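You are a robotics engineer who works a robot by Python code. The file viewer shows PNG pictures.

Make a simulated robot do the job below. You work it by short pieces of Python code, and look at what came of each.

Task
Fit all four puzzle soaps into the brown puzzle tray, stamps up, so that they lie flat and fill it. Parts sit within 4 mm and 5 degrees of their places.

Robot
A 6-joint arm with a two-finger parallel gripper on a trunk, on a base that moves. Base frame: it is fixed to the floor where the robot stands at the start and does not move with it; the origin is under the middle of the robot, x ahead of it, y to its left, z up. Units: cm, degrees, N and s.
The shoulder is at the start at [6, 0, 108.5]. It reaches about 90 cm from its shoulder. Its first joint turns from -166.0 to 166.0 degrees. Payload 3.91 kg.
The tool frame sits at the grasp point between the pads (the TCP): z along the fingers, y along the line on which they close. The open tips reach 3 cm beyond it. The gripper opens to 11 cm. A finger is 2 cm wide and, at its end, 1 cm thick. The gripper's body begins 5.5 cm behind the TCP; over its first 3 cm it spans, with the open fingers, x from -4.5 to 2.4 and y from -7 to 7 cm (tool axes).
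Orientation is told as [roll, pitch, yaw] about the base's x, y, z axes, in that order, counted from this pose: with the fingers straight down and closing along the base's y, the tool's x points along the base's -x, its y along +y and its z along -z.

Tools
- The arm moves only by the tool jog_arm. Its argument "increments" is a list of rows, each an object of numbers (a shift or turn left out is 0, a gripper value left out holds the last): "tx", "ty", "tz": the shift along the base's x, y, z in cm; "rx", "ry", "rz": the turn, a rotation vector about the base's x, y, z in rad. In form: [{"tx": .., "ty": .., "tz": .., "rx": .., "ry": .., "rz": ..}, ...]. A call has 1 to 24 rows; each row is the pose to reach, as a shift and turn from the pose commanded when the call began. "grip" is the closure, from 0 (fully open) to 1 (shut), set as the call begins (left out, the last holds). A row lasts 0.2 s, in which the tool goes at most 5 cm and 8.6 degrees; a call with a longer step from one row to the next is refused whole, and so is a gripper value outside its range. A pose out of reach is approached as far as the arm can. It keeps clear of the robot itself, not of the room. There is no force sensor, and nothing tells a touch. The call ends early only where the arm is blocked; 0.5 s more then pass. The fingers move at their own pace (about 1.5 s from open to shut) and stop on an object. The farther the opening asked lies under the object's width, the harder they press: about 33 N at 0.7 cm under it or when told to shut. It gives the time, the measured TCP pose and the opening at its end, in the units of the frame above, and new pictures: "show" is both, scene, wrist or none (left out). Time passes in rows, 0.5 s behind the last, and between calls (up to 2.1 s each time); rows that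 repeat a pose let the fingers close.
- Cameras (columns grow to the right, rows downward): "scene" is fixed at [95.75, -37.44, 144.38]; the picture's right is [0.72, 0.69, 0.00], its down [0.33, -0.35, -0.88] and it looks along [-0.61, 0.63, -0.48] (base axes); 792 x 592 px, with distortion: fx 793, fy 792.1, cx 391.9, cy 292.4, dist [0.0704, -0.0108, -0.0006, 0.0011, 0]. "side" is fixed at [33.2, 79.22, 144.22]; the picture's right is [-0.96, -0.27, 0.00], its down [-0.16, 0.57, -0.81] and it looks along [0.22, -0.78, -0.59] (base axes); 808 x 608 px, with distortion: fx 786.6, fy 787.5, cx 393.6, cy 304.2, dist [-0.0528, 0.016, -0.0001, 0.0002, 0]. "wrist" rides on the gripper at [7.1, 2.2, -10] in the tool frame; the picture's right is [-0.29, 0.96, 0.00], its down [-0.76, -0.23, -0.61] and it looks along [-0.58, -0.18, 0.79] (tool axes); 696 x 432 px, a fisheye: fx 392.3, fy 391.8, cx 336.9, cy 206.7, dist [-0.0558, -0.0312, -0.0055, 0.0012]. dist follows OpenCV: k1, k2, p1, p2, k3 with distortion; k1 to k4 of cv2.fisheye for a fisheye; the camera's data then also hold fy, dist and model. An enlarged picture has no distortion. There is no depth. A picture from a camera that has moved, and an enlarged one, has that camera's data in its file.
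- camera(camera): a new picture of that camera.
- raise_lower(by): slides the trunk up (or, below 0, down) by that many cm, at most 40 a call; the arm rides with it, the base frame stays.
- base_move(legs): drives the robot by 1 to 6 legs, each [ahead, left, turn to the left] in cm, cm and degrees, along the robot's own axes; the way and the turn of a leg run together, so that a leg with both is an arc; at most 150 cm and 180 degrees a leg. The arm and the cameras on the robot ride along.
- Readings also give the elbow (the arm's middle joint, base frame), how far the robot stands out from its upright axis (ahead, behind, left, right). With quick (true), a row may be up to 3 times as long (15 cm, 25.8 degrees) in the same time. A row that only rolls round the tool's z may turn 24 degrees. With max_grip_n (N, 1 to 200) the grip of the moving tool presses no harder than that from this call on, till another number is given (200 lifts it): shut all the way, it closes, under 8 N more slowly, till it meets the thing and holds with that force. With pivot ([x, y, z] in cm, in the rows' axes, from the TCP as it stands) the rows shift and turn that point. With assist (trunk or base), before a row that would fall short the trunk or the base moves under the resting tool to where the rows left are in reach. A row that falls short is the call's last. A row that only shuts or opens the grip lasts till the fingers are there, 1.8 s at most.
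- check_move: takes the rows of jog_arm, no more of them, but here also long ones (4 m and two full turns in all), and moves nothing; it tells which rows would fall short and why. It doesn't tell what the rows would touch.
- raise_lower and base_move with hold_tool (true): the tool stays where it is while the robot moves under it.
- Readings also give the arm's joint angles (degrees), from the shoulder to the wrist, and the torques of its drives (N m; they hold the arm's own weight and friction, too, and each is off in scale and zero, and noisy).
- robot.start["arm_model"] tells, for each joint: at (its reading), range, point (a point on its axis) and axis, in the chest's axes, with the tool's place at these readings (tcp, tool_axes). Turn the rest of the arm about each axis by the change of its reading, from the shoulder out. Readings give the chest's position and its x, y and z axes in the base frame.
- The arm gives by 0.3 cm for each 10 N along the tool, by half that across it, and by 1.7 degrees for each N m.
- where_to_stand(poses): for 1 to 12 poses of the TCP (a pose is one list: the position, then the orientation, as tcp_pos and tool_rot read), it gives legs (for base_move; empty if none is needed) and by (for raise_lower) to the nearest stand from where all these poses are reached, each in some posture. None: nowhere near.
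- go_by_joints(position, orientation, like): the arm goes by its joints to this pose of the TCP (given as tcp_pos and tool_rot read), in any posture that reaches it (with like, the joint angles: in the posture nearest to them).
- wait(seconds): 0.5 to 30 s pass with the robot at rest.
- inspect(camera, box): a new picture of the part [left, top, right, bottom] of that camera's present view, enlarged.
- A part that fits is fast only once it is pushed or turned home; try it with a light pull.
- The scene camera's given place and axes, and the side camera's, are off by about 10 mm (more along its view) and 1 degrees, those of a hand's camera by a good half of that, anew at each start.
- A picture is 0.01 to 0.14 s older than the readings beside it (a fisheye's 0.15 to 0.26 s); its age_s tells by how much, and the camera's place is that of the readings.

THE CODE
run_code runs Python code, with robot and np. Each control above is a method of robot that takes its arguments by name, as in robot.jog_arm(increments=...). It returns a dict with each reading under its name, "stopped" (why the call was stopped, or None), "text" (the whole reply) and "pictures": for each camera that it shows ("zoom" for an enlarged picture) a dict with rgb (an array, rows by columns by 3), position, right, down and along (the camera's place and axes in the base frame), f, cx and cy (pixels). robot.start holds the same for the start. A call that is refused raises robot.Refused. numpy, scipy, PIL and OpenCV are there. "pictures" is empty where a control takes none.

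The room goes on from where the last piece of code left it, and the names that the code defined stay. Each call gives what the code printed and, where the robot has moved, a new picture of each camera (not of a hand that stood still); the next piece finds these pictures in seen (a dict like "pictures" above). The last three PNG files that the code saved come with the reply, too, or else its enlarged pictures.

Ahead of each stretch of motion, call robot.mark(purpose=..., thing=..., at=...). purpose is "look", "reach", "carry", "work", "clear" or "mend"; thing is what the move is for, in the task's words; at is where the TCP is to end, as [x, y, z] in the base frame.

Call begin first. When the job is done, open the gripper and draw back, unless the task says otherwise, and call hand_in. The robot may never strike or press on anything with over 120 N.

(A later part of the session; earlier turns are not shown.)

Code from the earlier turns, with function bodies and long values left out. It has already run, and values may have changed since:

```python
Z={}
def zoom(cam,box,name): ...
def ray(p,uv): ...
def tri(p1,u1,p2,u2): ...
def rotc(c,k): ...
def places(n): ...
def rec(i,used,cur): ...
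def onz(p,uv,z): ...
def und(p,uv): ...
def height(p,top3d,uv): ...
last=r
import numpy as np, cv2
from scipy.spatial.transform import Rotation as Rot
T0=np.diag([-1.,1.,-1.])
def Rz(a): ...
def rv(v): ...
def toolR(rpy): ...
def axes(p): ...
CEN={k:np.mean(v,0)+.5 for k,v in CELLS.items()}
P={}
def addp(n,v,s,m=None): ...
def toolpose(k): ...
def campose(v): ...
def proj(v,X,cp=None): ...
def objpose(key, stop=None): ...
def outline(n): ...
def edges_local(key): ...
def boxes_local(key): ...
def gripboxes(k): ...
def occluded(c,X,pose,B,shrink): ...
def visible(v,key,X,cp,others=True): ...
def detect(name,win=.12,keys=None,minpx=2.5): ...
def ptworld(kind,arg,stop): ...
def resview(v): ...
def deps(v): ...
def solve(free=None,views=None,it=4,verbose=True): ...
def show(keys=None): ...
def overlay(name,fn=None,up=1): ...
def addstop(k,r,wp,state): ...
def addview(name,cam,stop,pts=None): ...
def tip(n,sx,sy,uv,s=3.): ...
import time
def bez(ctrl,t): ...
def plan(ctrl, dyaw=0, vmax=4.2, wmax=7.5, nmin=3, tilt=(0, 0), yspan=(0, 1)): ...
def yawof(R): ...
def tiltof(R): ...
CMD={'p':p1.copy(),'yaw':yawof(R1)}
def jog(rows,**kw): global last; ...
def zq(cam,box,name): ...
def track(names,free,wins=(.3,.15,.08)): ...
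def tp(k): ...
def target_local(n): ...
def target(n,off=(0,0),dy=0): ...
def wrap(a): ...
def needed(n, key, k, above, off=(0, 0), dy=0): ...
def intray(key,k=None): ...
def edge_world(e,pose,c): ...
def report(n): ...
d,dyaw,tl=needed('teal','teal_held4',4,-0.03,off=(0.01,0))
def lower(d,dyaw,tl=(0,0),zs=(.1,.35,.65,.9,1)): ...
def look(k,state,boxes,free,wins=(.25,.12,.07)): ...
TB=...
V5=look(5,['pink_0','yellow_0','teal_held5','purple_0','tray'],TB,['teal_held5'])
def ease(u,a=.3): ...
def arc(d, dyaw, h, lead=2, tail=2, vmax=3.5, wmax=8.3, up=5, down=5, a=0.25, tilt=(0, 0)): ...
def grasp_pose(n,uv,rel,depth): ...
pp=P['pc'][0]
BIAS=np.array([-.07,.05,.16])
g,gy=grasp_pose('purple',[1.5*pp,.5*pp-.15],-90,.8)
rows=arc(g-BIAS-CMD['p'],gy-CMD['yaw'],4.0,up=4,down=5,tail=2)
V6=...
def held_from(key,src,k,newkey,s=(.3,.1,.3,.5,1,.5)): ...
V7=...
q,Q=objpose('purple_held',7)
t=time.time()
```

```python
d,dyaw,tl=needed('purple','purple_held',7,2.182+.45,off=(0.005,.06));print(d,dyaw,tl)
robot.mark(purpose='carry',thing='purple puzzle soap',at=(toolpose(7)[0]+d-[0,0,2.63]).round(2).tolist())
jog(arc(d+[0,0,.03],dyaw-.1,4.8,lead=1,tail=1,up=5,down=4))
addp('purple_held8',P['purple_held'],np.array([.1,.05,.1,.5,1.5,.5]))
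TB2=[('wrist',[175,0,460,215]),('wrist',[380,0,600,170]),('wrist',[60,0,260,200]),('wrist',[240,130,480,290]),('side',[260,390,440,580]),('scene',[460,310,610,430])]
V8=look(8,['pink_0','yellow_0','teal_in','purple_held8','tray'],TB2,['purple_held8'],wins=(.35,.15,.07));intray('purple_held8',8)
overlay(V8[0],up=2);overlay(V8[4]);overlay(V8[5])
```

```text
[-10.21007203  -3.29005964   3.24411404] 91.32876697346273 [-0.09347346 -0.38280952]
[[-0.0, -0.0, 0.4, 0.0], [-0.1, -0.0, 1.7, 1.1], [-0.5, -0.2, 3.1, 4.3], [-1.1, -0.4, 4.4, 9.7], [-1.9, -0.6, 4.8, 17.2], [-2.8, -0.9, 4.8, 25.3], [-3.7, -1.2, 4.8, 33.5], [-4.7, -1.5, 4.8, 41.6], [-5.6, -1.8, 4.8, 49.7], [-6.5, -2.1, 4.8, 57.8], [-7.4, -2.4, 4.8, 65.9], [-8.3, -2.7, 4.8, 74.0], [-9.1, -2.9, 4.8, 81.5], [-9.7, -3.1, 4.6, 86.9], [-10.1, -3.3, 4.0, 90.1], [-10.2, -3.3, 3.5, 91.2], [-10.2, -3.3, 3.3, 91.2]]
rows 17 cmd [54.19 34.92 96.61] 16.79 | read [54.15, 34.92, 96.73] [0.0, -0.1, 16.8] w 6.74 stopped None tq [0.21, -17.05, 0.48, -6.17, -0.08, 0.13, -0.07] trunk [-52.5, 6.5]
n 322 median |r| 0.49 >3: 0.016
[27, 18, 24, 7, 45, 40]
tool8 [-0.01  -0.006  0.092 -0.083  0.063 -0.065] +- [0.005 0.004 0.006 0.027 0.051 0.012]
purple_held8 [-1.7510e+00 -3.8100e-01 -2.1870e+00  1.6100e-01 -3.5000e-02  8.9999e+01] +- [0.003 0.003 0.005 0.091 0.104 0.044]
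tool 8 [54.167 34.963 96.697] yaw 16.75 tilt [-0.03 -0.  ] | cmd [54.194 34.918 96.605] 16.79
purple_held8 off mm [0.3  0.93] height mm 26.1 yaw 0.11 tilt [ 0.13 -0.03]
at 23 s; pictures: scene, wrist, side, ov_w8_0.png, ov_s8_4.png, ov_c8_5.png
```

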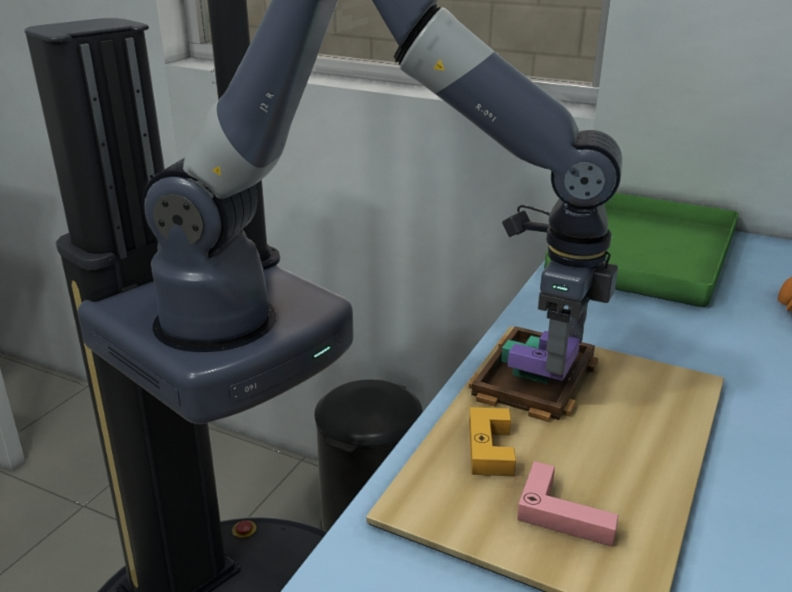

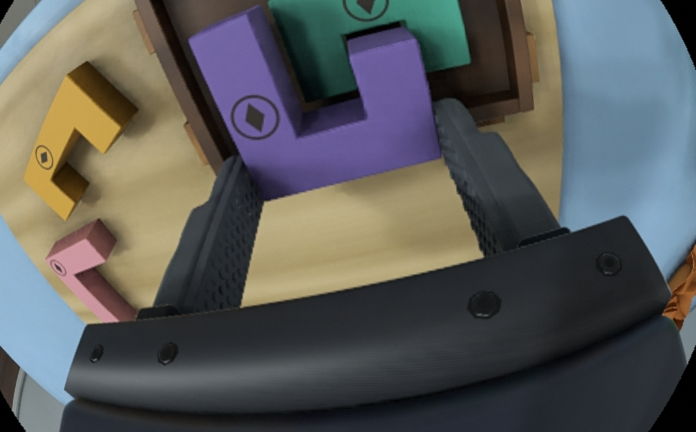

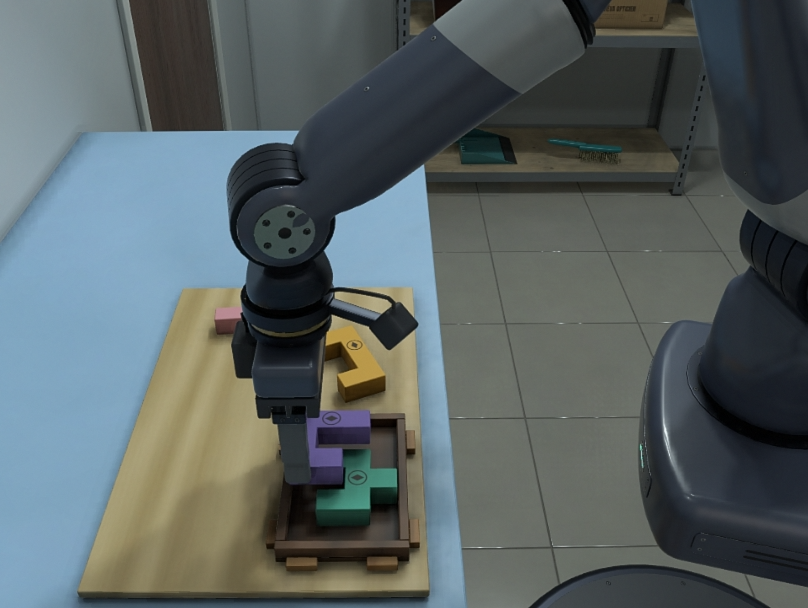

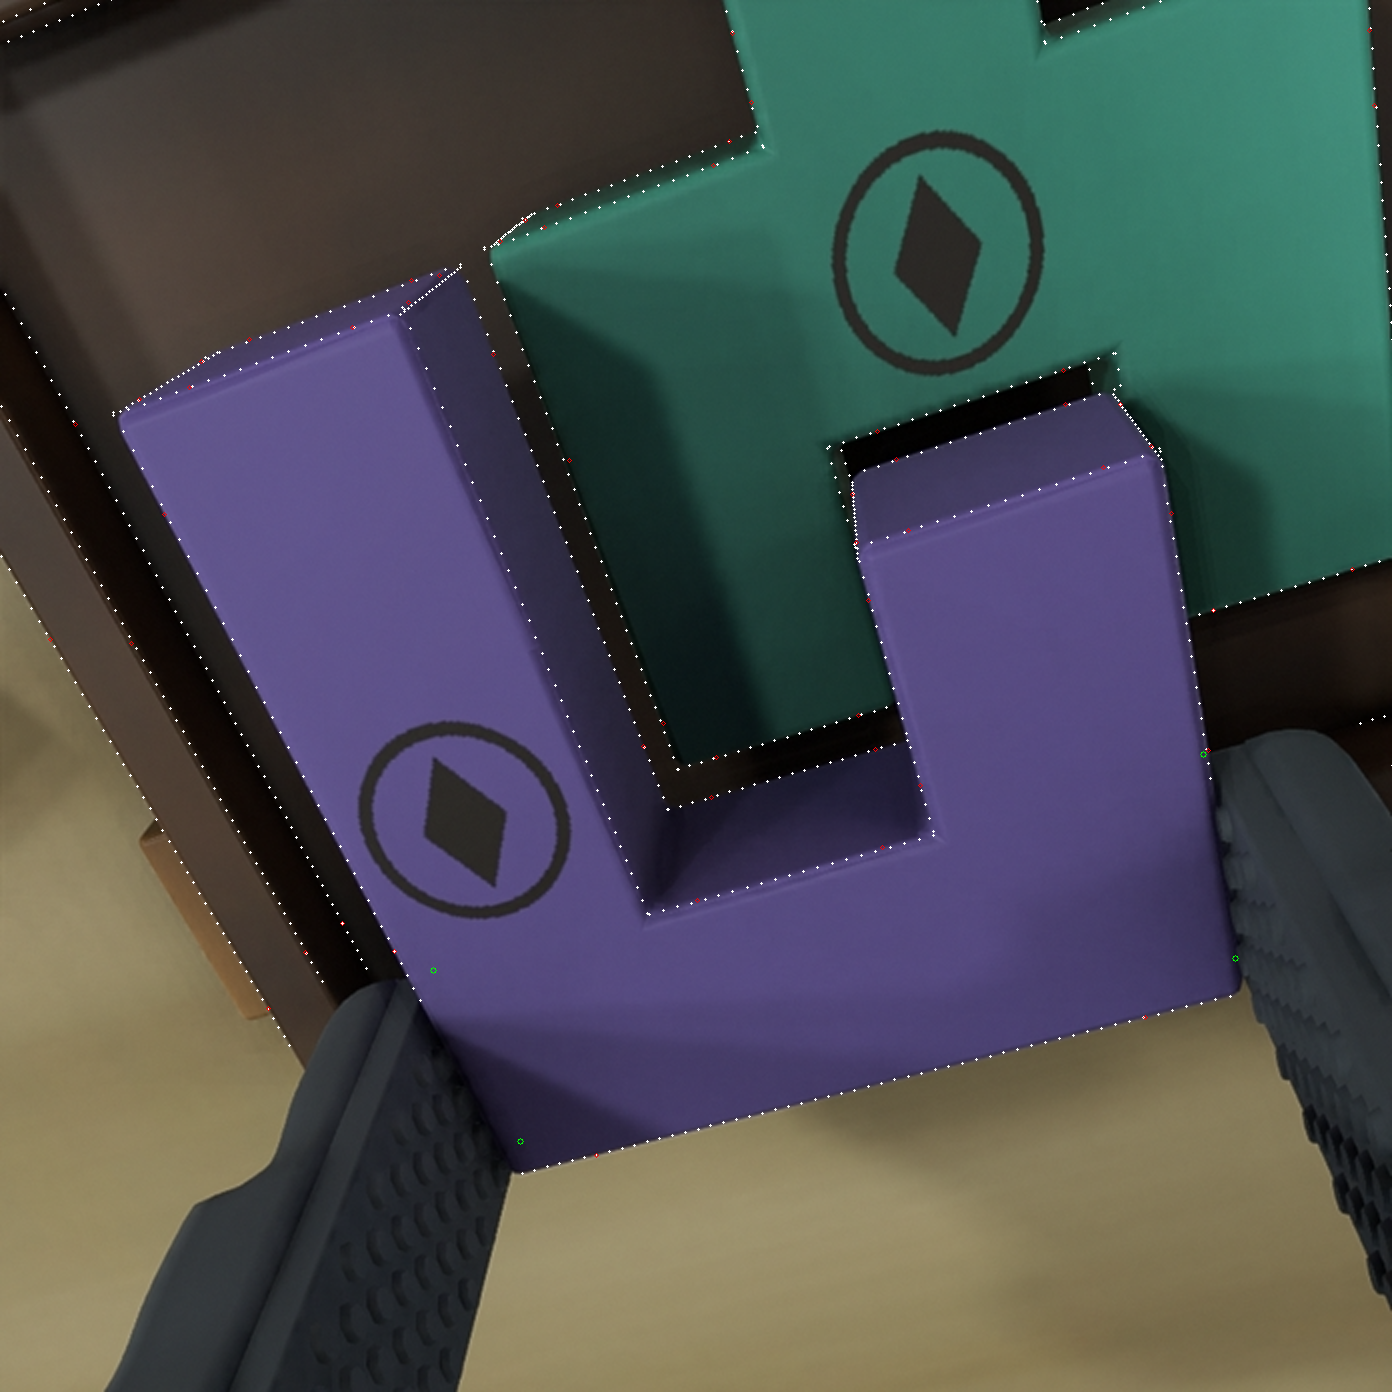

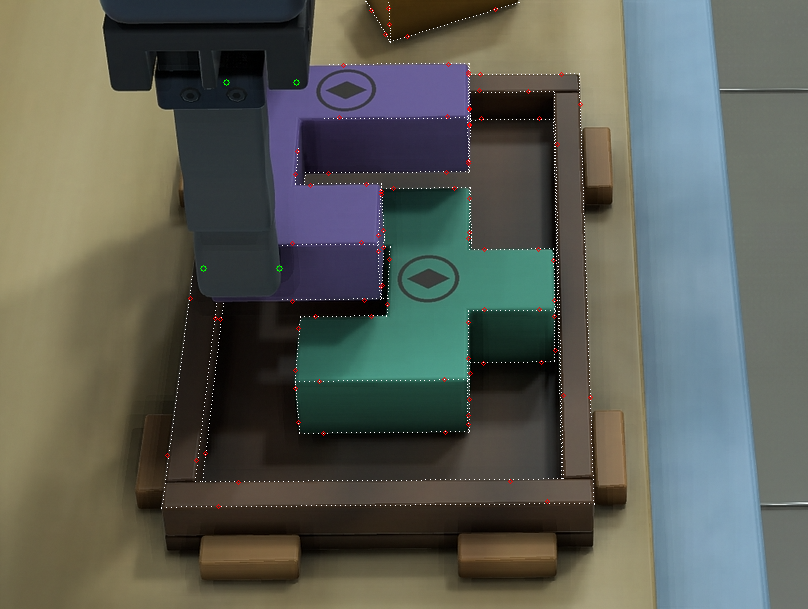

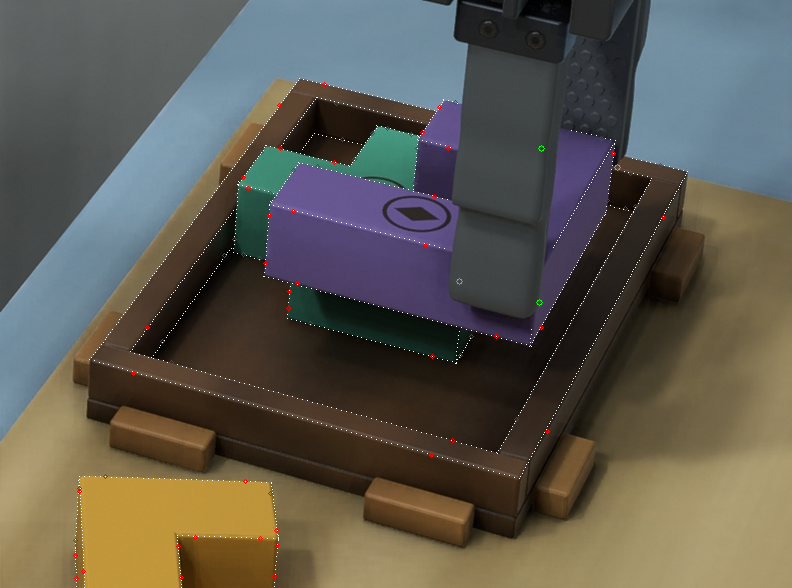

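```python
d,dyaw,tl=needed('purple','purple_held8',8,-0.03,off=(0.01,.06),dy=.1);print(d,dyaw,tl)
robot.mark(purpose='carry',thing='purple puzzle soap',at=(toolpose(8)[0]+d).round(2).tolist())
jog(lower(d,0,zs=(.06,.18,.36,.56,.76,.92,1)))
addp('purple_held9',P['purple_held8'],np.array([.1,.05,.1,.5,1.5,.5]));addp('teal_in9',P['teal_in'],np.array([.2,.2,1]))
V9=look(9,['pink_0','yellow_0','teal_in9','purple_held9','tray'],TB2,['purple_held9','teal_in9'],wins=(.15,.08,.05));intray('purple_held9',9);intray('teal_in9')
overlay(V9[0]);overlay(V9[4]);overlay(V9[5])
```

```text
[-0.00957709 -0.03238524 -2.64217598] -0.007965774953618165 [-0.13748073 -0.0089884 ]
rows 7 cmd [54.18 34.89 93.96] 16.79 | read [54.21, 35.01, 94.22] [0.0, -0.1, 16.8] w 6.74 stopped None tq [0.48, -18.03, 0.67, -5.16, -0.06, 0.05, -0.13] trunk [-52.5, 6.5]
n 302 median |r| 0.49 >3: 0.026
[25, 17, 25, 8, 40, 36]
tool9 [-0.091 -0.013  0.091 -0.028 -0.022 -0.09 ] +- [0.005 0.005 0.005 0.031 0.056 0.016]
purple_held9 [-1.7500e+00 -3.8500e-01 -2.2000e+00  4.3000e-02 -3.8300e-01  8.9998e+01] +- [0.004 0.003 0.005 0.107 0.119 0.05 ]
teal_in9 [49.255 35.87  16.726] +- [0.002 0.004 0.039]
tool 9 [54.124 34.933 94.239] yaw 16.68 tilt [ 0.04 -0.07] | cmd [54.184 34.885 93.963] 16.79
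purple_held9 off mm [-0.17  0.77] height mm 1.37 yaw 0.03 tilt [ 0.06 -0.46]
teal_in9 off mm [0.12 0.76] height mm -0.0 yaw 0.08 tilt [-0.  0.]
at 24 s; pictures: scene, wrist, side, ov_w9_0.png, ov_s9_4.png, ov_c9_5.png
```

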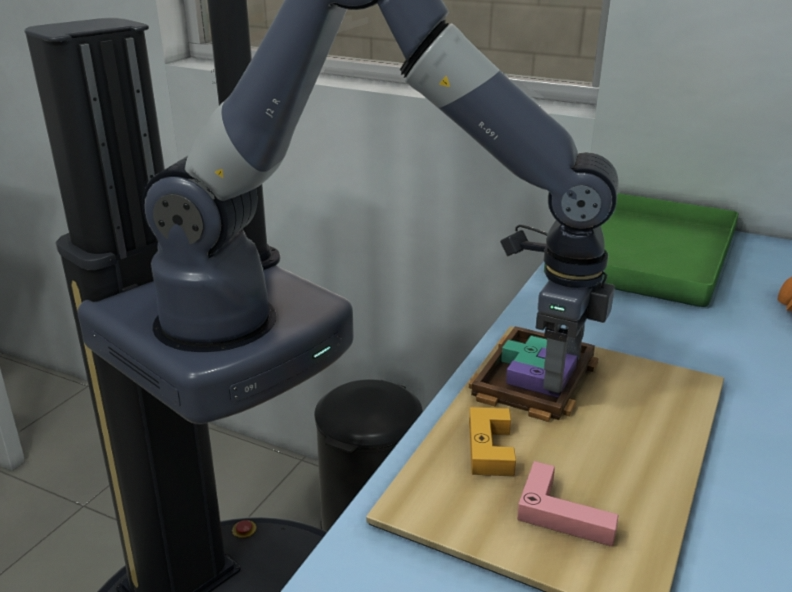

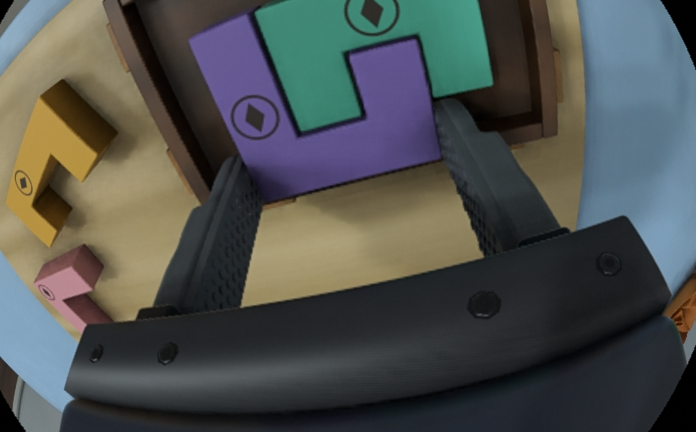

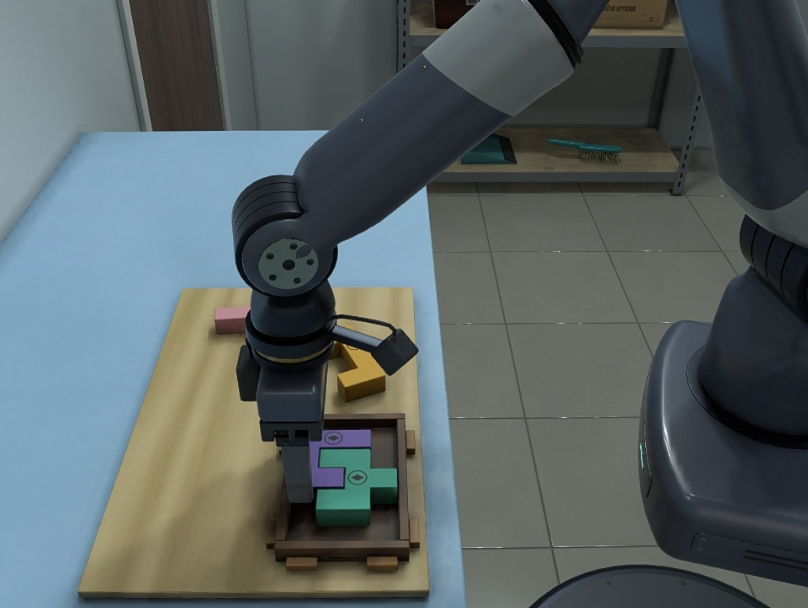

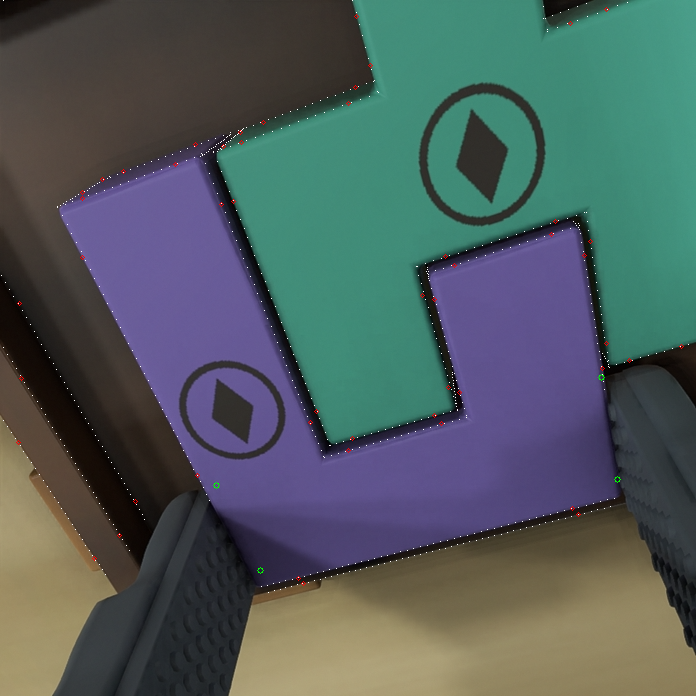

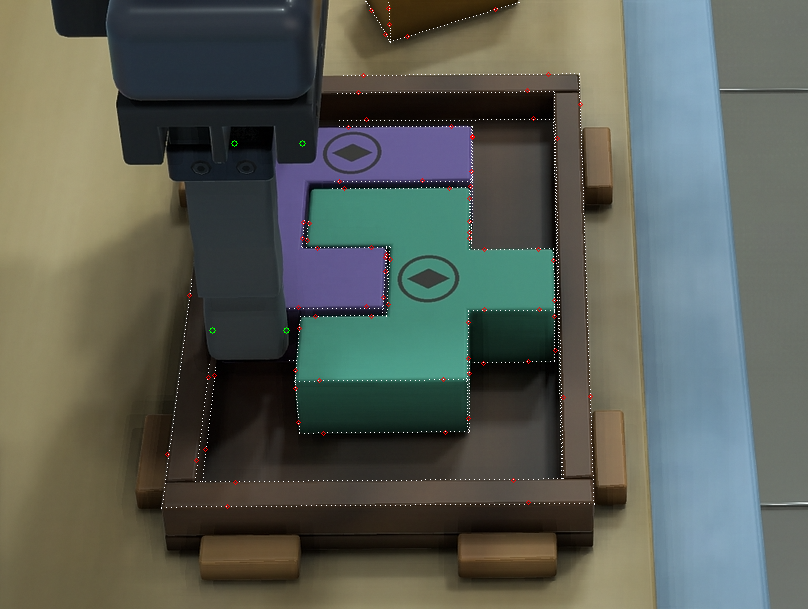

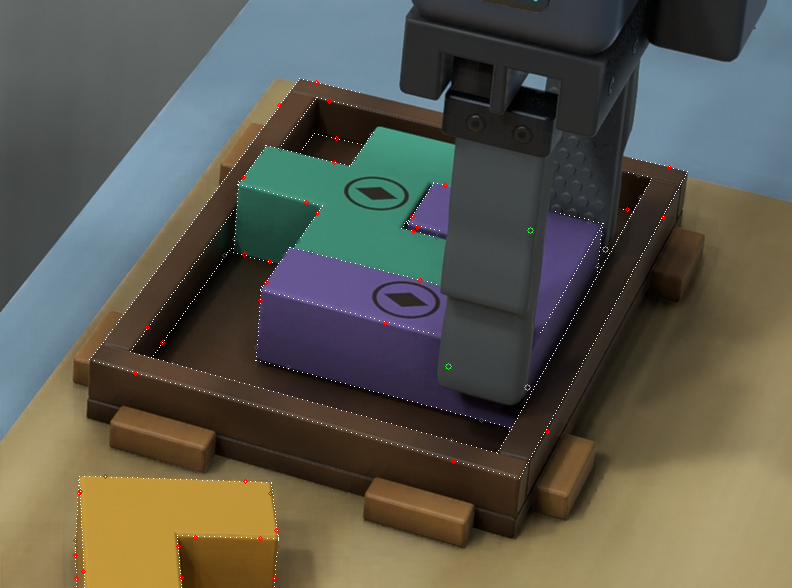

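```python
robot.mark(purpose='carry',thing='purple puzzle soap',at=(toolpose(9)[0]-[0,0,.14]).round(2).tolist())
jog([dict(tz=-.15)])
robot.mark(purpose='clear',thing='purple puzzle soap',at=(toolpose(9)[0]-[0,0,.14]).round(2).tolist())
jog([dict(tx=0)],grip=1-7.8/11)
q,Q=objpose('purple_held9',9);addp('purple_in',[q[0],q[1],yawof(Q@T0)],np.array([.2,.2,1]))
V10=look(10,['pink_0','yellow_0','teal_in9','purple_in','tray'],TB2,['purple_in','teal_in9'],wins=(.12,.06));intray('purple_in');intray('teal_in9')
p,R=toolpose(10);print('tips above rim',p[2]-3-P['zb'][0]-P['tg'][3])
overlay(V10[0]);overlay(V10[5])
```

```text
rows 1 cmd [54.18 34.89 93.81] 16.79 | read [54.33, 34.81, 94.13] [-0.1, -0.1, 16.8] w 6.74 stopped None tq [0.4, -15.9, 0.59, -4.78, -0.16, -0.16, -0.1] trunk [-52.5, 6.5]
rows 1 cmd [54.18 34.89 93.81] 16.79 | read [54.22, 34.95, 94.2] [-0.2, -0.1, 16.6] w 7.75 stopped None tq [0.93, -17.23, 0.73, -5.53, 0.04, 0.11, -0.17] trunk [-52.5, 6.5]
n 300 median |r| 0.48 >3: 0.023
[23, 17, 24, 12, 38, 36]
tool10 [ 0.007  0.062 -0.092  0.012 -0.027  0.011] +- [0.004 0.004 0.005 0.031 0.054 0.016]
purple_in [ 52.616  34.032 106.773] +- [0.003 0.004 0.046]
teal_in9 [49.257 35.87  16.755] +- [0.002 0.003 0.037]
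tool 10 [54.176 34.918 93.988] yaw 16.68 tilt [-0.14 -0.11] | cmd [54.184 34.885 93.813] 16.79
purple_in off mm [0.27 0.31] height mm -0.0 yaw 0.13 tilt [-0.  0.]
teal_in9 off mm [0.14 0.75] height mm -0.0 yaw 0.11 tilt [-0.  0.]
tips above rim 0.08871752454894755
at 25 s; pictures: scene, wrist, side, ov_w10_0.png, ov_c10_5.png
```

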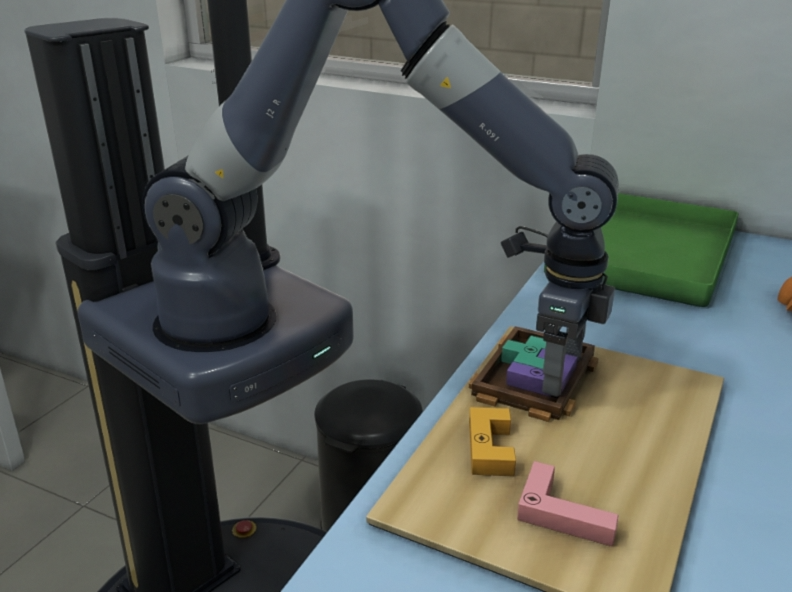

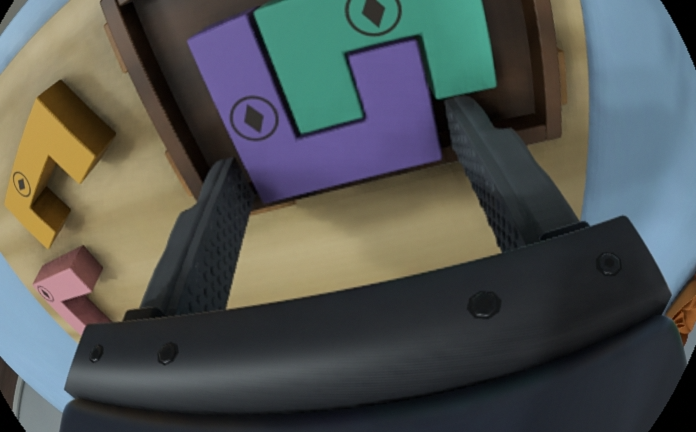

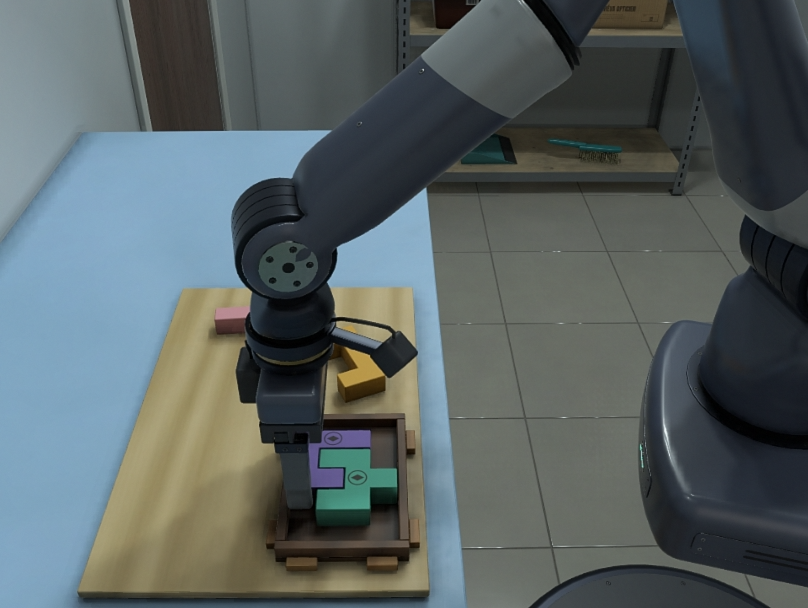

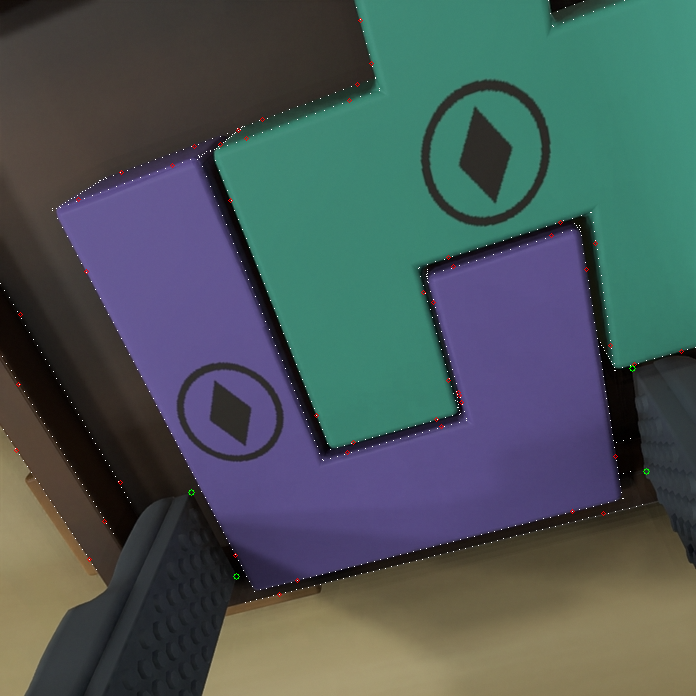

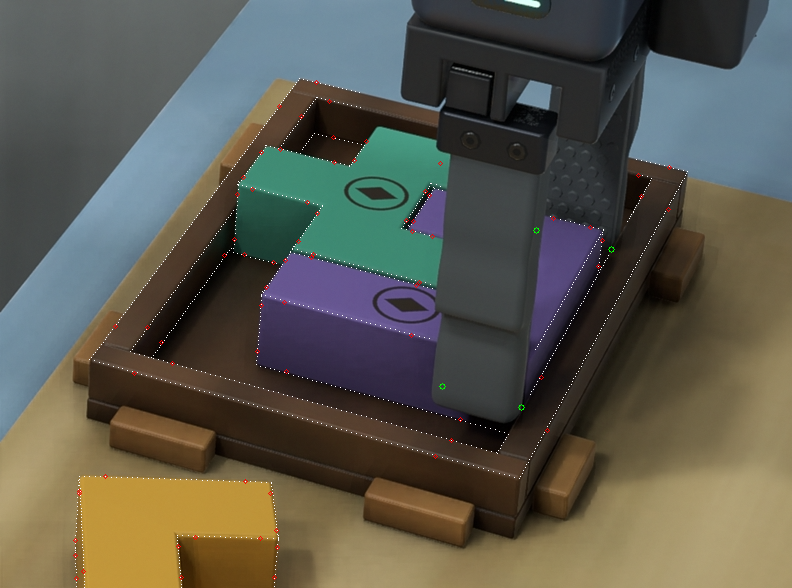

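```python
pp=P['pc'][0];BIAS=np.array([-.04,.04,.18])
robot.mark(purpose='clear',thing='purple puzzle soap',at=(toolpose(10)[0]+[0,0,2.5]).round(2).tolist())
jog([dict(tz=.6),dict(tz=1.9),dict(tz=2.5)])
g,gy=grasp_pose('yellow',[CEN['yellow'][0]*pp,2*pp],0,.75);print(g,gy)
rows=arc(g-BIAS-CMD['p'],gy-CMD['yaw'],.8,lead=0,tail=2,up=3,down=5,vmax=3.3)
robot.mark(purpose='reach',thing='yellow puzzle soap',at=g.round(2).tolist())
jog(rows,grip=1-10.4/11)
V11=look(11,['pink_0','yellow_0','teal_in9','purple_in','tray'],[('wrist',[170,40,520,260]),('wrist',[480,0,690,200]),('side',[265,400,430,575]),('scene',[465,315,605,425])],['purple_in','teal_in9'],wins=(.25,.12,.06));intray('purple_in');intray('teal_in9')
print(toolpose(11)[0]-g)
overlay(V11[0]);overlay(V11[2])
```

```text
rows 3 cmd [54.18 34.89 96.31] 16.79 | read [54.16, 35.07, 96.55] [-0.2, -0.1, 16.6] w 7.75 stopped None tq [0.38, -16.44, 0.43, -5.59, -0.04, 0.12, -0.12] trunk [-52.5, 6.5]
[54.85018234 19.35937321 93.53472195] 40.48267517787386
[[0.0, -0.8, 0.2, 1.3], [0.2, -3.3, 0.6, 5.1], [0.3, -6.3, 0.8, 9.6], [0.4, -9.3, 0.8, 14.1], [0.6, -12.2, 0.5, 18.6], [0.7, -14.7, -0.4, 22.4], [0.7, -15.6, -1.7, 23.7], [0.7, -15.6, -2.7, 23.7], [0.7, -15.6, -3.0, 23.7]]
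rows 9 cmd [54.89 19.32 93.35] 40.48 | read [55.02, 19.3, 93.54] [0.1, 0.0, 40.7] w 10.34 stopped None tq [0.33, -16.11, 0.53, -4.97, -0.07, 0.15, -0.07] trunk [-52.5, 6.5]
n 188 median |r| 0.55 >3: 0.021
[17, 27, 36, 14]
tool11 [-0.039 -0.029 -0.006  0.038  0.005 -0.039] +- [0.006 0.004 0.007 0.04  0.067 0.021]
purple_in [ 52.62   34.046 106.76 ] +- [0.004 0.005 0.066]
teal_in9 [49.254 35.881 16.733] +- [0.003 0.005 0.059]
tool 11 [54.905 19.277 93.444] yaw 40.66 tilt [0.15 0.06] | cmd [54.89  19.319 93.355] 40.48
purple_in off mm [0.35 0.43] height mm -0.0 yaw 0.12 tilt [-0.  0.]
teal_in9 off mm [0.14 0.87] height mm -0.0 yaw 0.09 tilt [-0.  0.]
[ 0.05450673 -0.08199727 -0.09101921]
at 29 s; pictures: scene, wrist, side, ov_w11_0.png, ov_s11_2.png
```

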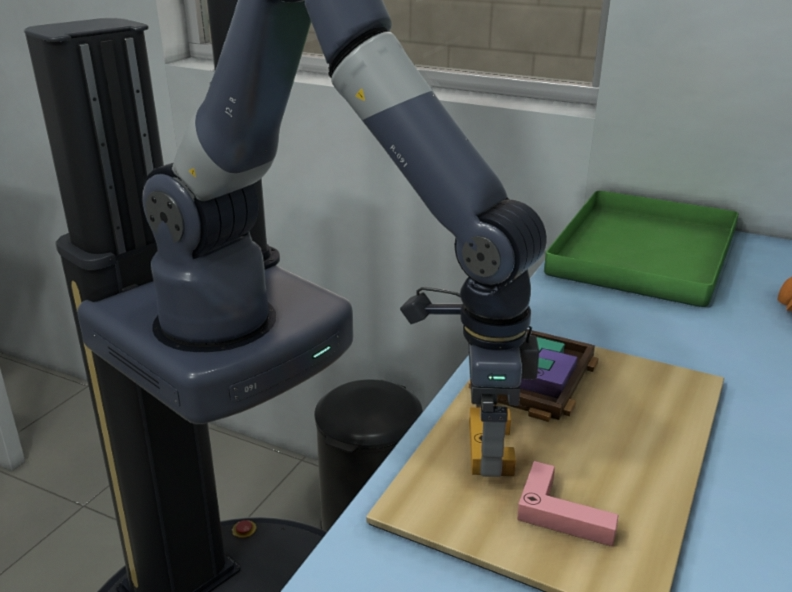

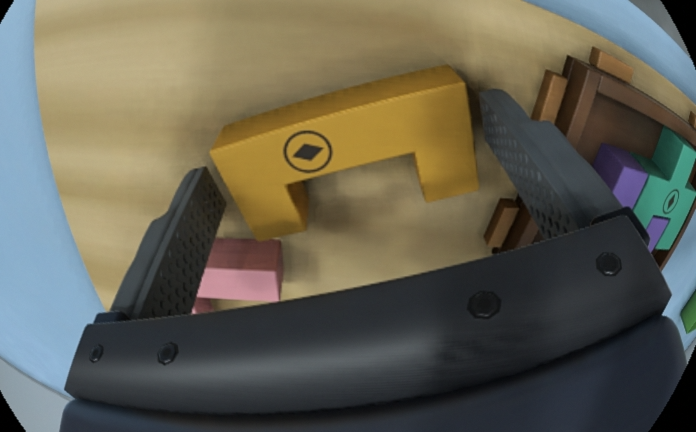

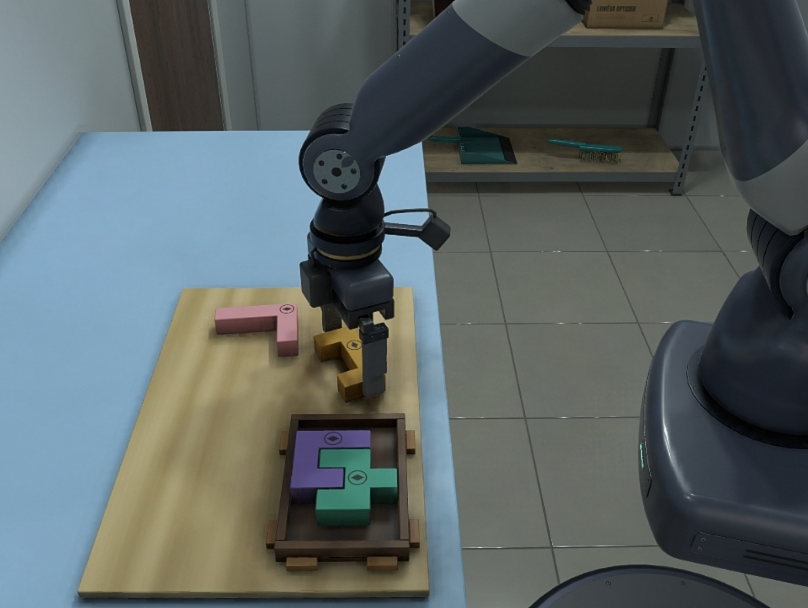

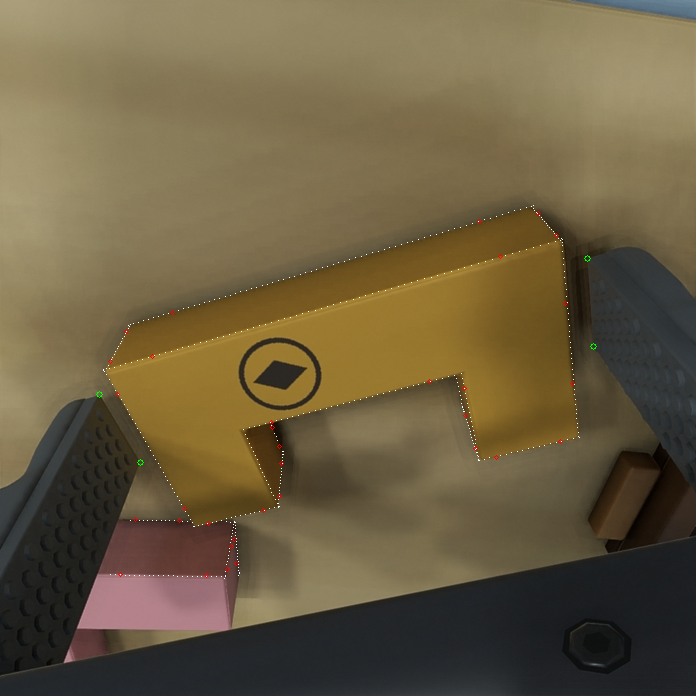

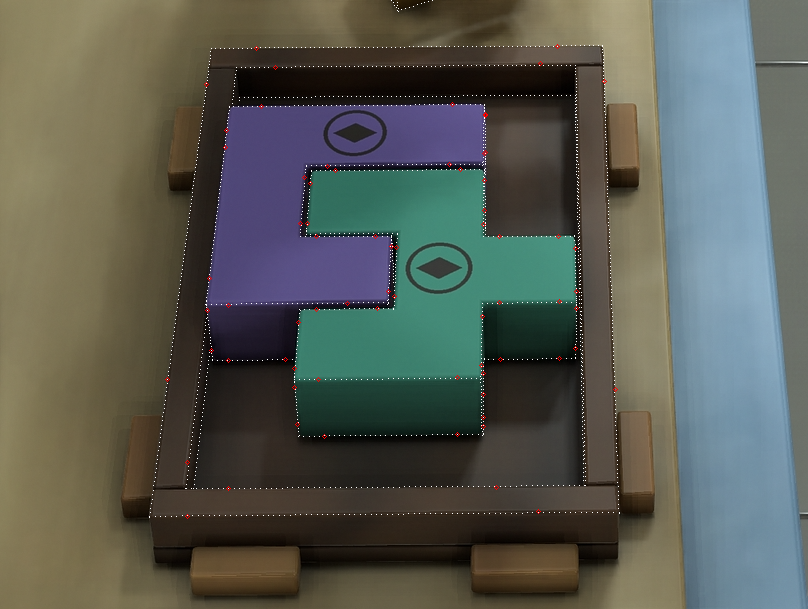

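```python
jog([dict(tx=0)],grip=1,max_grip_n=25)
held_from('yellow','yellow_0',11,'yellow_held')
V12=look(12,['pink_0','yellow_held','teal_in9','purple_in','tray'],[('wrist',[190,50,500,250]),('wrist',[480,0,690,200]),('side',[290,310,420,430])],['yellow_held'])
d,dyaw,tl=needed('yellow','yellow_held',12,2.182+.45,off=(0.005,.04));print(d,dyaw,tl,P['yellow_held'])
assert abs(last['gripper_width']-9.07)<.15 and abs(dyaw+114)<3
robot.mark(purpose='carry',thing='yellow puzzle soap',at=(toolpose(12)[0]+d-[0,0,2.63]).round(2).tolist())
jog(arc(d+[.07,-.07,0],dyaw,4.8,lead=2,tail=1,up=5,down=4,a=.2))
addp('yellow_held13',P['yellow_held'],np.array([.1,.05,.1,.5,1.5,.5]))
TB3=[('wrist',[190,40,500,260]),('wrist',[380,40,530,240]),('wrist',[180,100,330,300]),('wrist',[260,130,460,300]),('side',[260,390,440,580]),('scene',[460,310,610,430])]
V13=look(13,['pink_0','yellow_held13','teal_in9','purple_in','tray'],TB3,['yellow_held13'],wins=(.35,.15,.07));intray('yellow_held13',13)
overlay(V13[0],up=2);overlay(V13[4]);overlay(V13[5])
```

```text
rows 1 cmd [54.89 19.32 93.35] 40.48 | read [54.92, 19.28, 93.63] [0.2, 0.0, 40.6] w 9.03 stopped None tq [0.06, -15.17, 0.66, -4.67, -0.14, -0.07, -0.09] trunk [-52.5, 6.5]
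n 138 median |r| 0.62 >3: 0.036
[17, 29, 23]
tool12 [ 0.028 -0.053 -0.037 -0.03   0.036  0.104] +- [0.007 0.009 0.008 0.045 0.072 0.023]
yellow_held [ 0.028  0.003 -2.234 -0.217 -0.093 -0.206] +- [0.005 0.004 0.008 0.079 0.139 0.049]
tool 12 [54.925 19.3   93.518] yaw 40.77 tilt [0.08 0.18] | cmd [54.89  19.319 93.355] 40.48
[-6.04664669 20.43836216  3.24758699] -113.91992273861936 [ 0.01941448 -0.03951361] [ 0.02800171  0.00286869 -2.23371306 -0.21731686 -0.09286907 -0.20550214]
[[-0.0, 0.0, 0.4, -0.0], [-0.0, 0.0, 1.7, -0.0], [-0.1, 0.2, 3.1, -1.1], [-0.2, 0.8, 4.4, -4.4], [-0.5, 1.8, 4.8, -9.9], [-0.9, 3.1, 4.8, -17.4], [-1.3, 4.5, 4.8, -25.3], [-1.7, 5.9, 4.8, -33.2], [-2.2, 7.4, 4.8, -41.1], [-2.6, 8.8, 4.8, -49.0], [-3.0, 10.2, 4.8, -57.0], [-3.4, 11.6, 4.8, -64.9], [-3.8, 13.0, 4.8, -72.8], [-4.2, 14.4, 4.8, -80.7], [-4.6, 15.8, 4.8, -88.6], [-5.1, 17.3, 4.8, -96.5], [-5.5, 18.6, 4.8, -104.0], [-5.7, 19.6, 4.6, -109.5], [-5.9, 20.2, 4.0, -112.8], [-6.0, 20.4, 3.4, -113.9], [-6.0, 20.4, 3.2, -113.9]]
rows 21 cmd [48.91 39.69 96.6 ] -73.44 | read [49.03, 39.89, 96.88] [0.0, -0.3, -73.4] w 9.03 stopped None tq [0.56, -16.83, 0.64, -5.55, 0.01, -0.01, -0.17] trunk [-52.5, 6.5]
n 304 median |r| 0.48 >3: 0.023
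[32, 20, 13, 20, 20, 47]
tool13 [-0.045 -0.188 -0.016 -0.308  0.108 -0.041] +- [0.005 0.006 0.007 0.056 0.05  0.03 ]
yellow_held13 [ 0.039  0.01  -2.218 -0.161  0.187 -0.225] +- [0.003 0.003 0.005 0.069 0.103 0.046]
tool 13 [48.927 39.686 96.772] yaw -73.43 tilt [-0.58  0.03] | cmd [48.914 39.688 96.602] -73.44
yellow_held13 off mm [ 0.28 -0.6 ] height mm 26.54 yaw -0.3 tilt [-0.36  0.35]
at 34 s; pictures: scene, wrist, side, ov_w13_0.png, ov_s13_4.png, ov_c13_5.png
```

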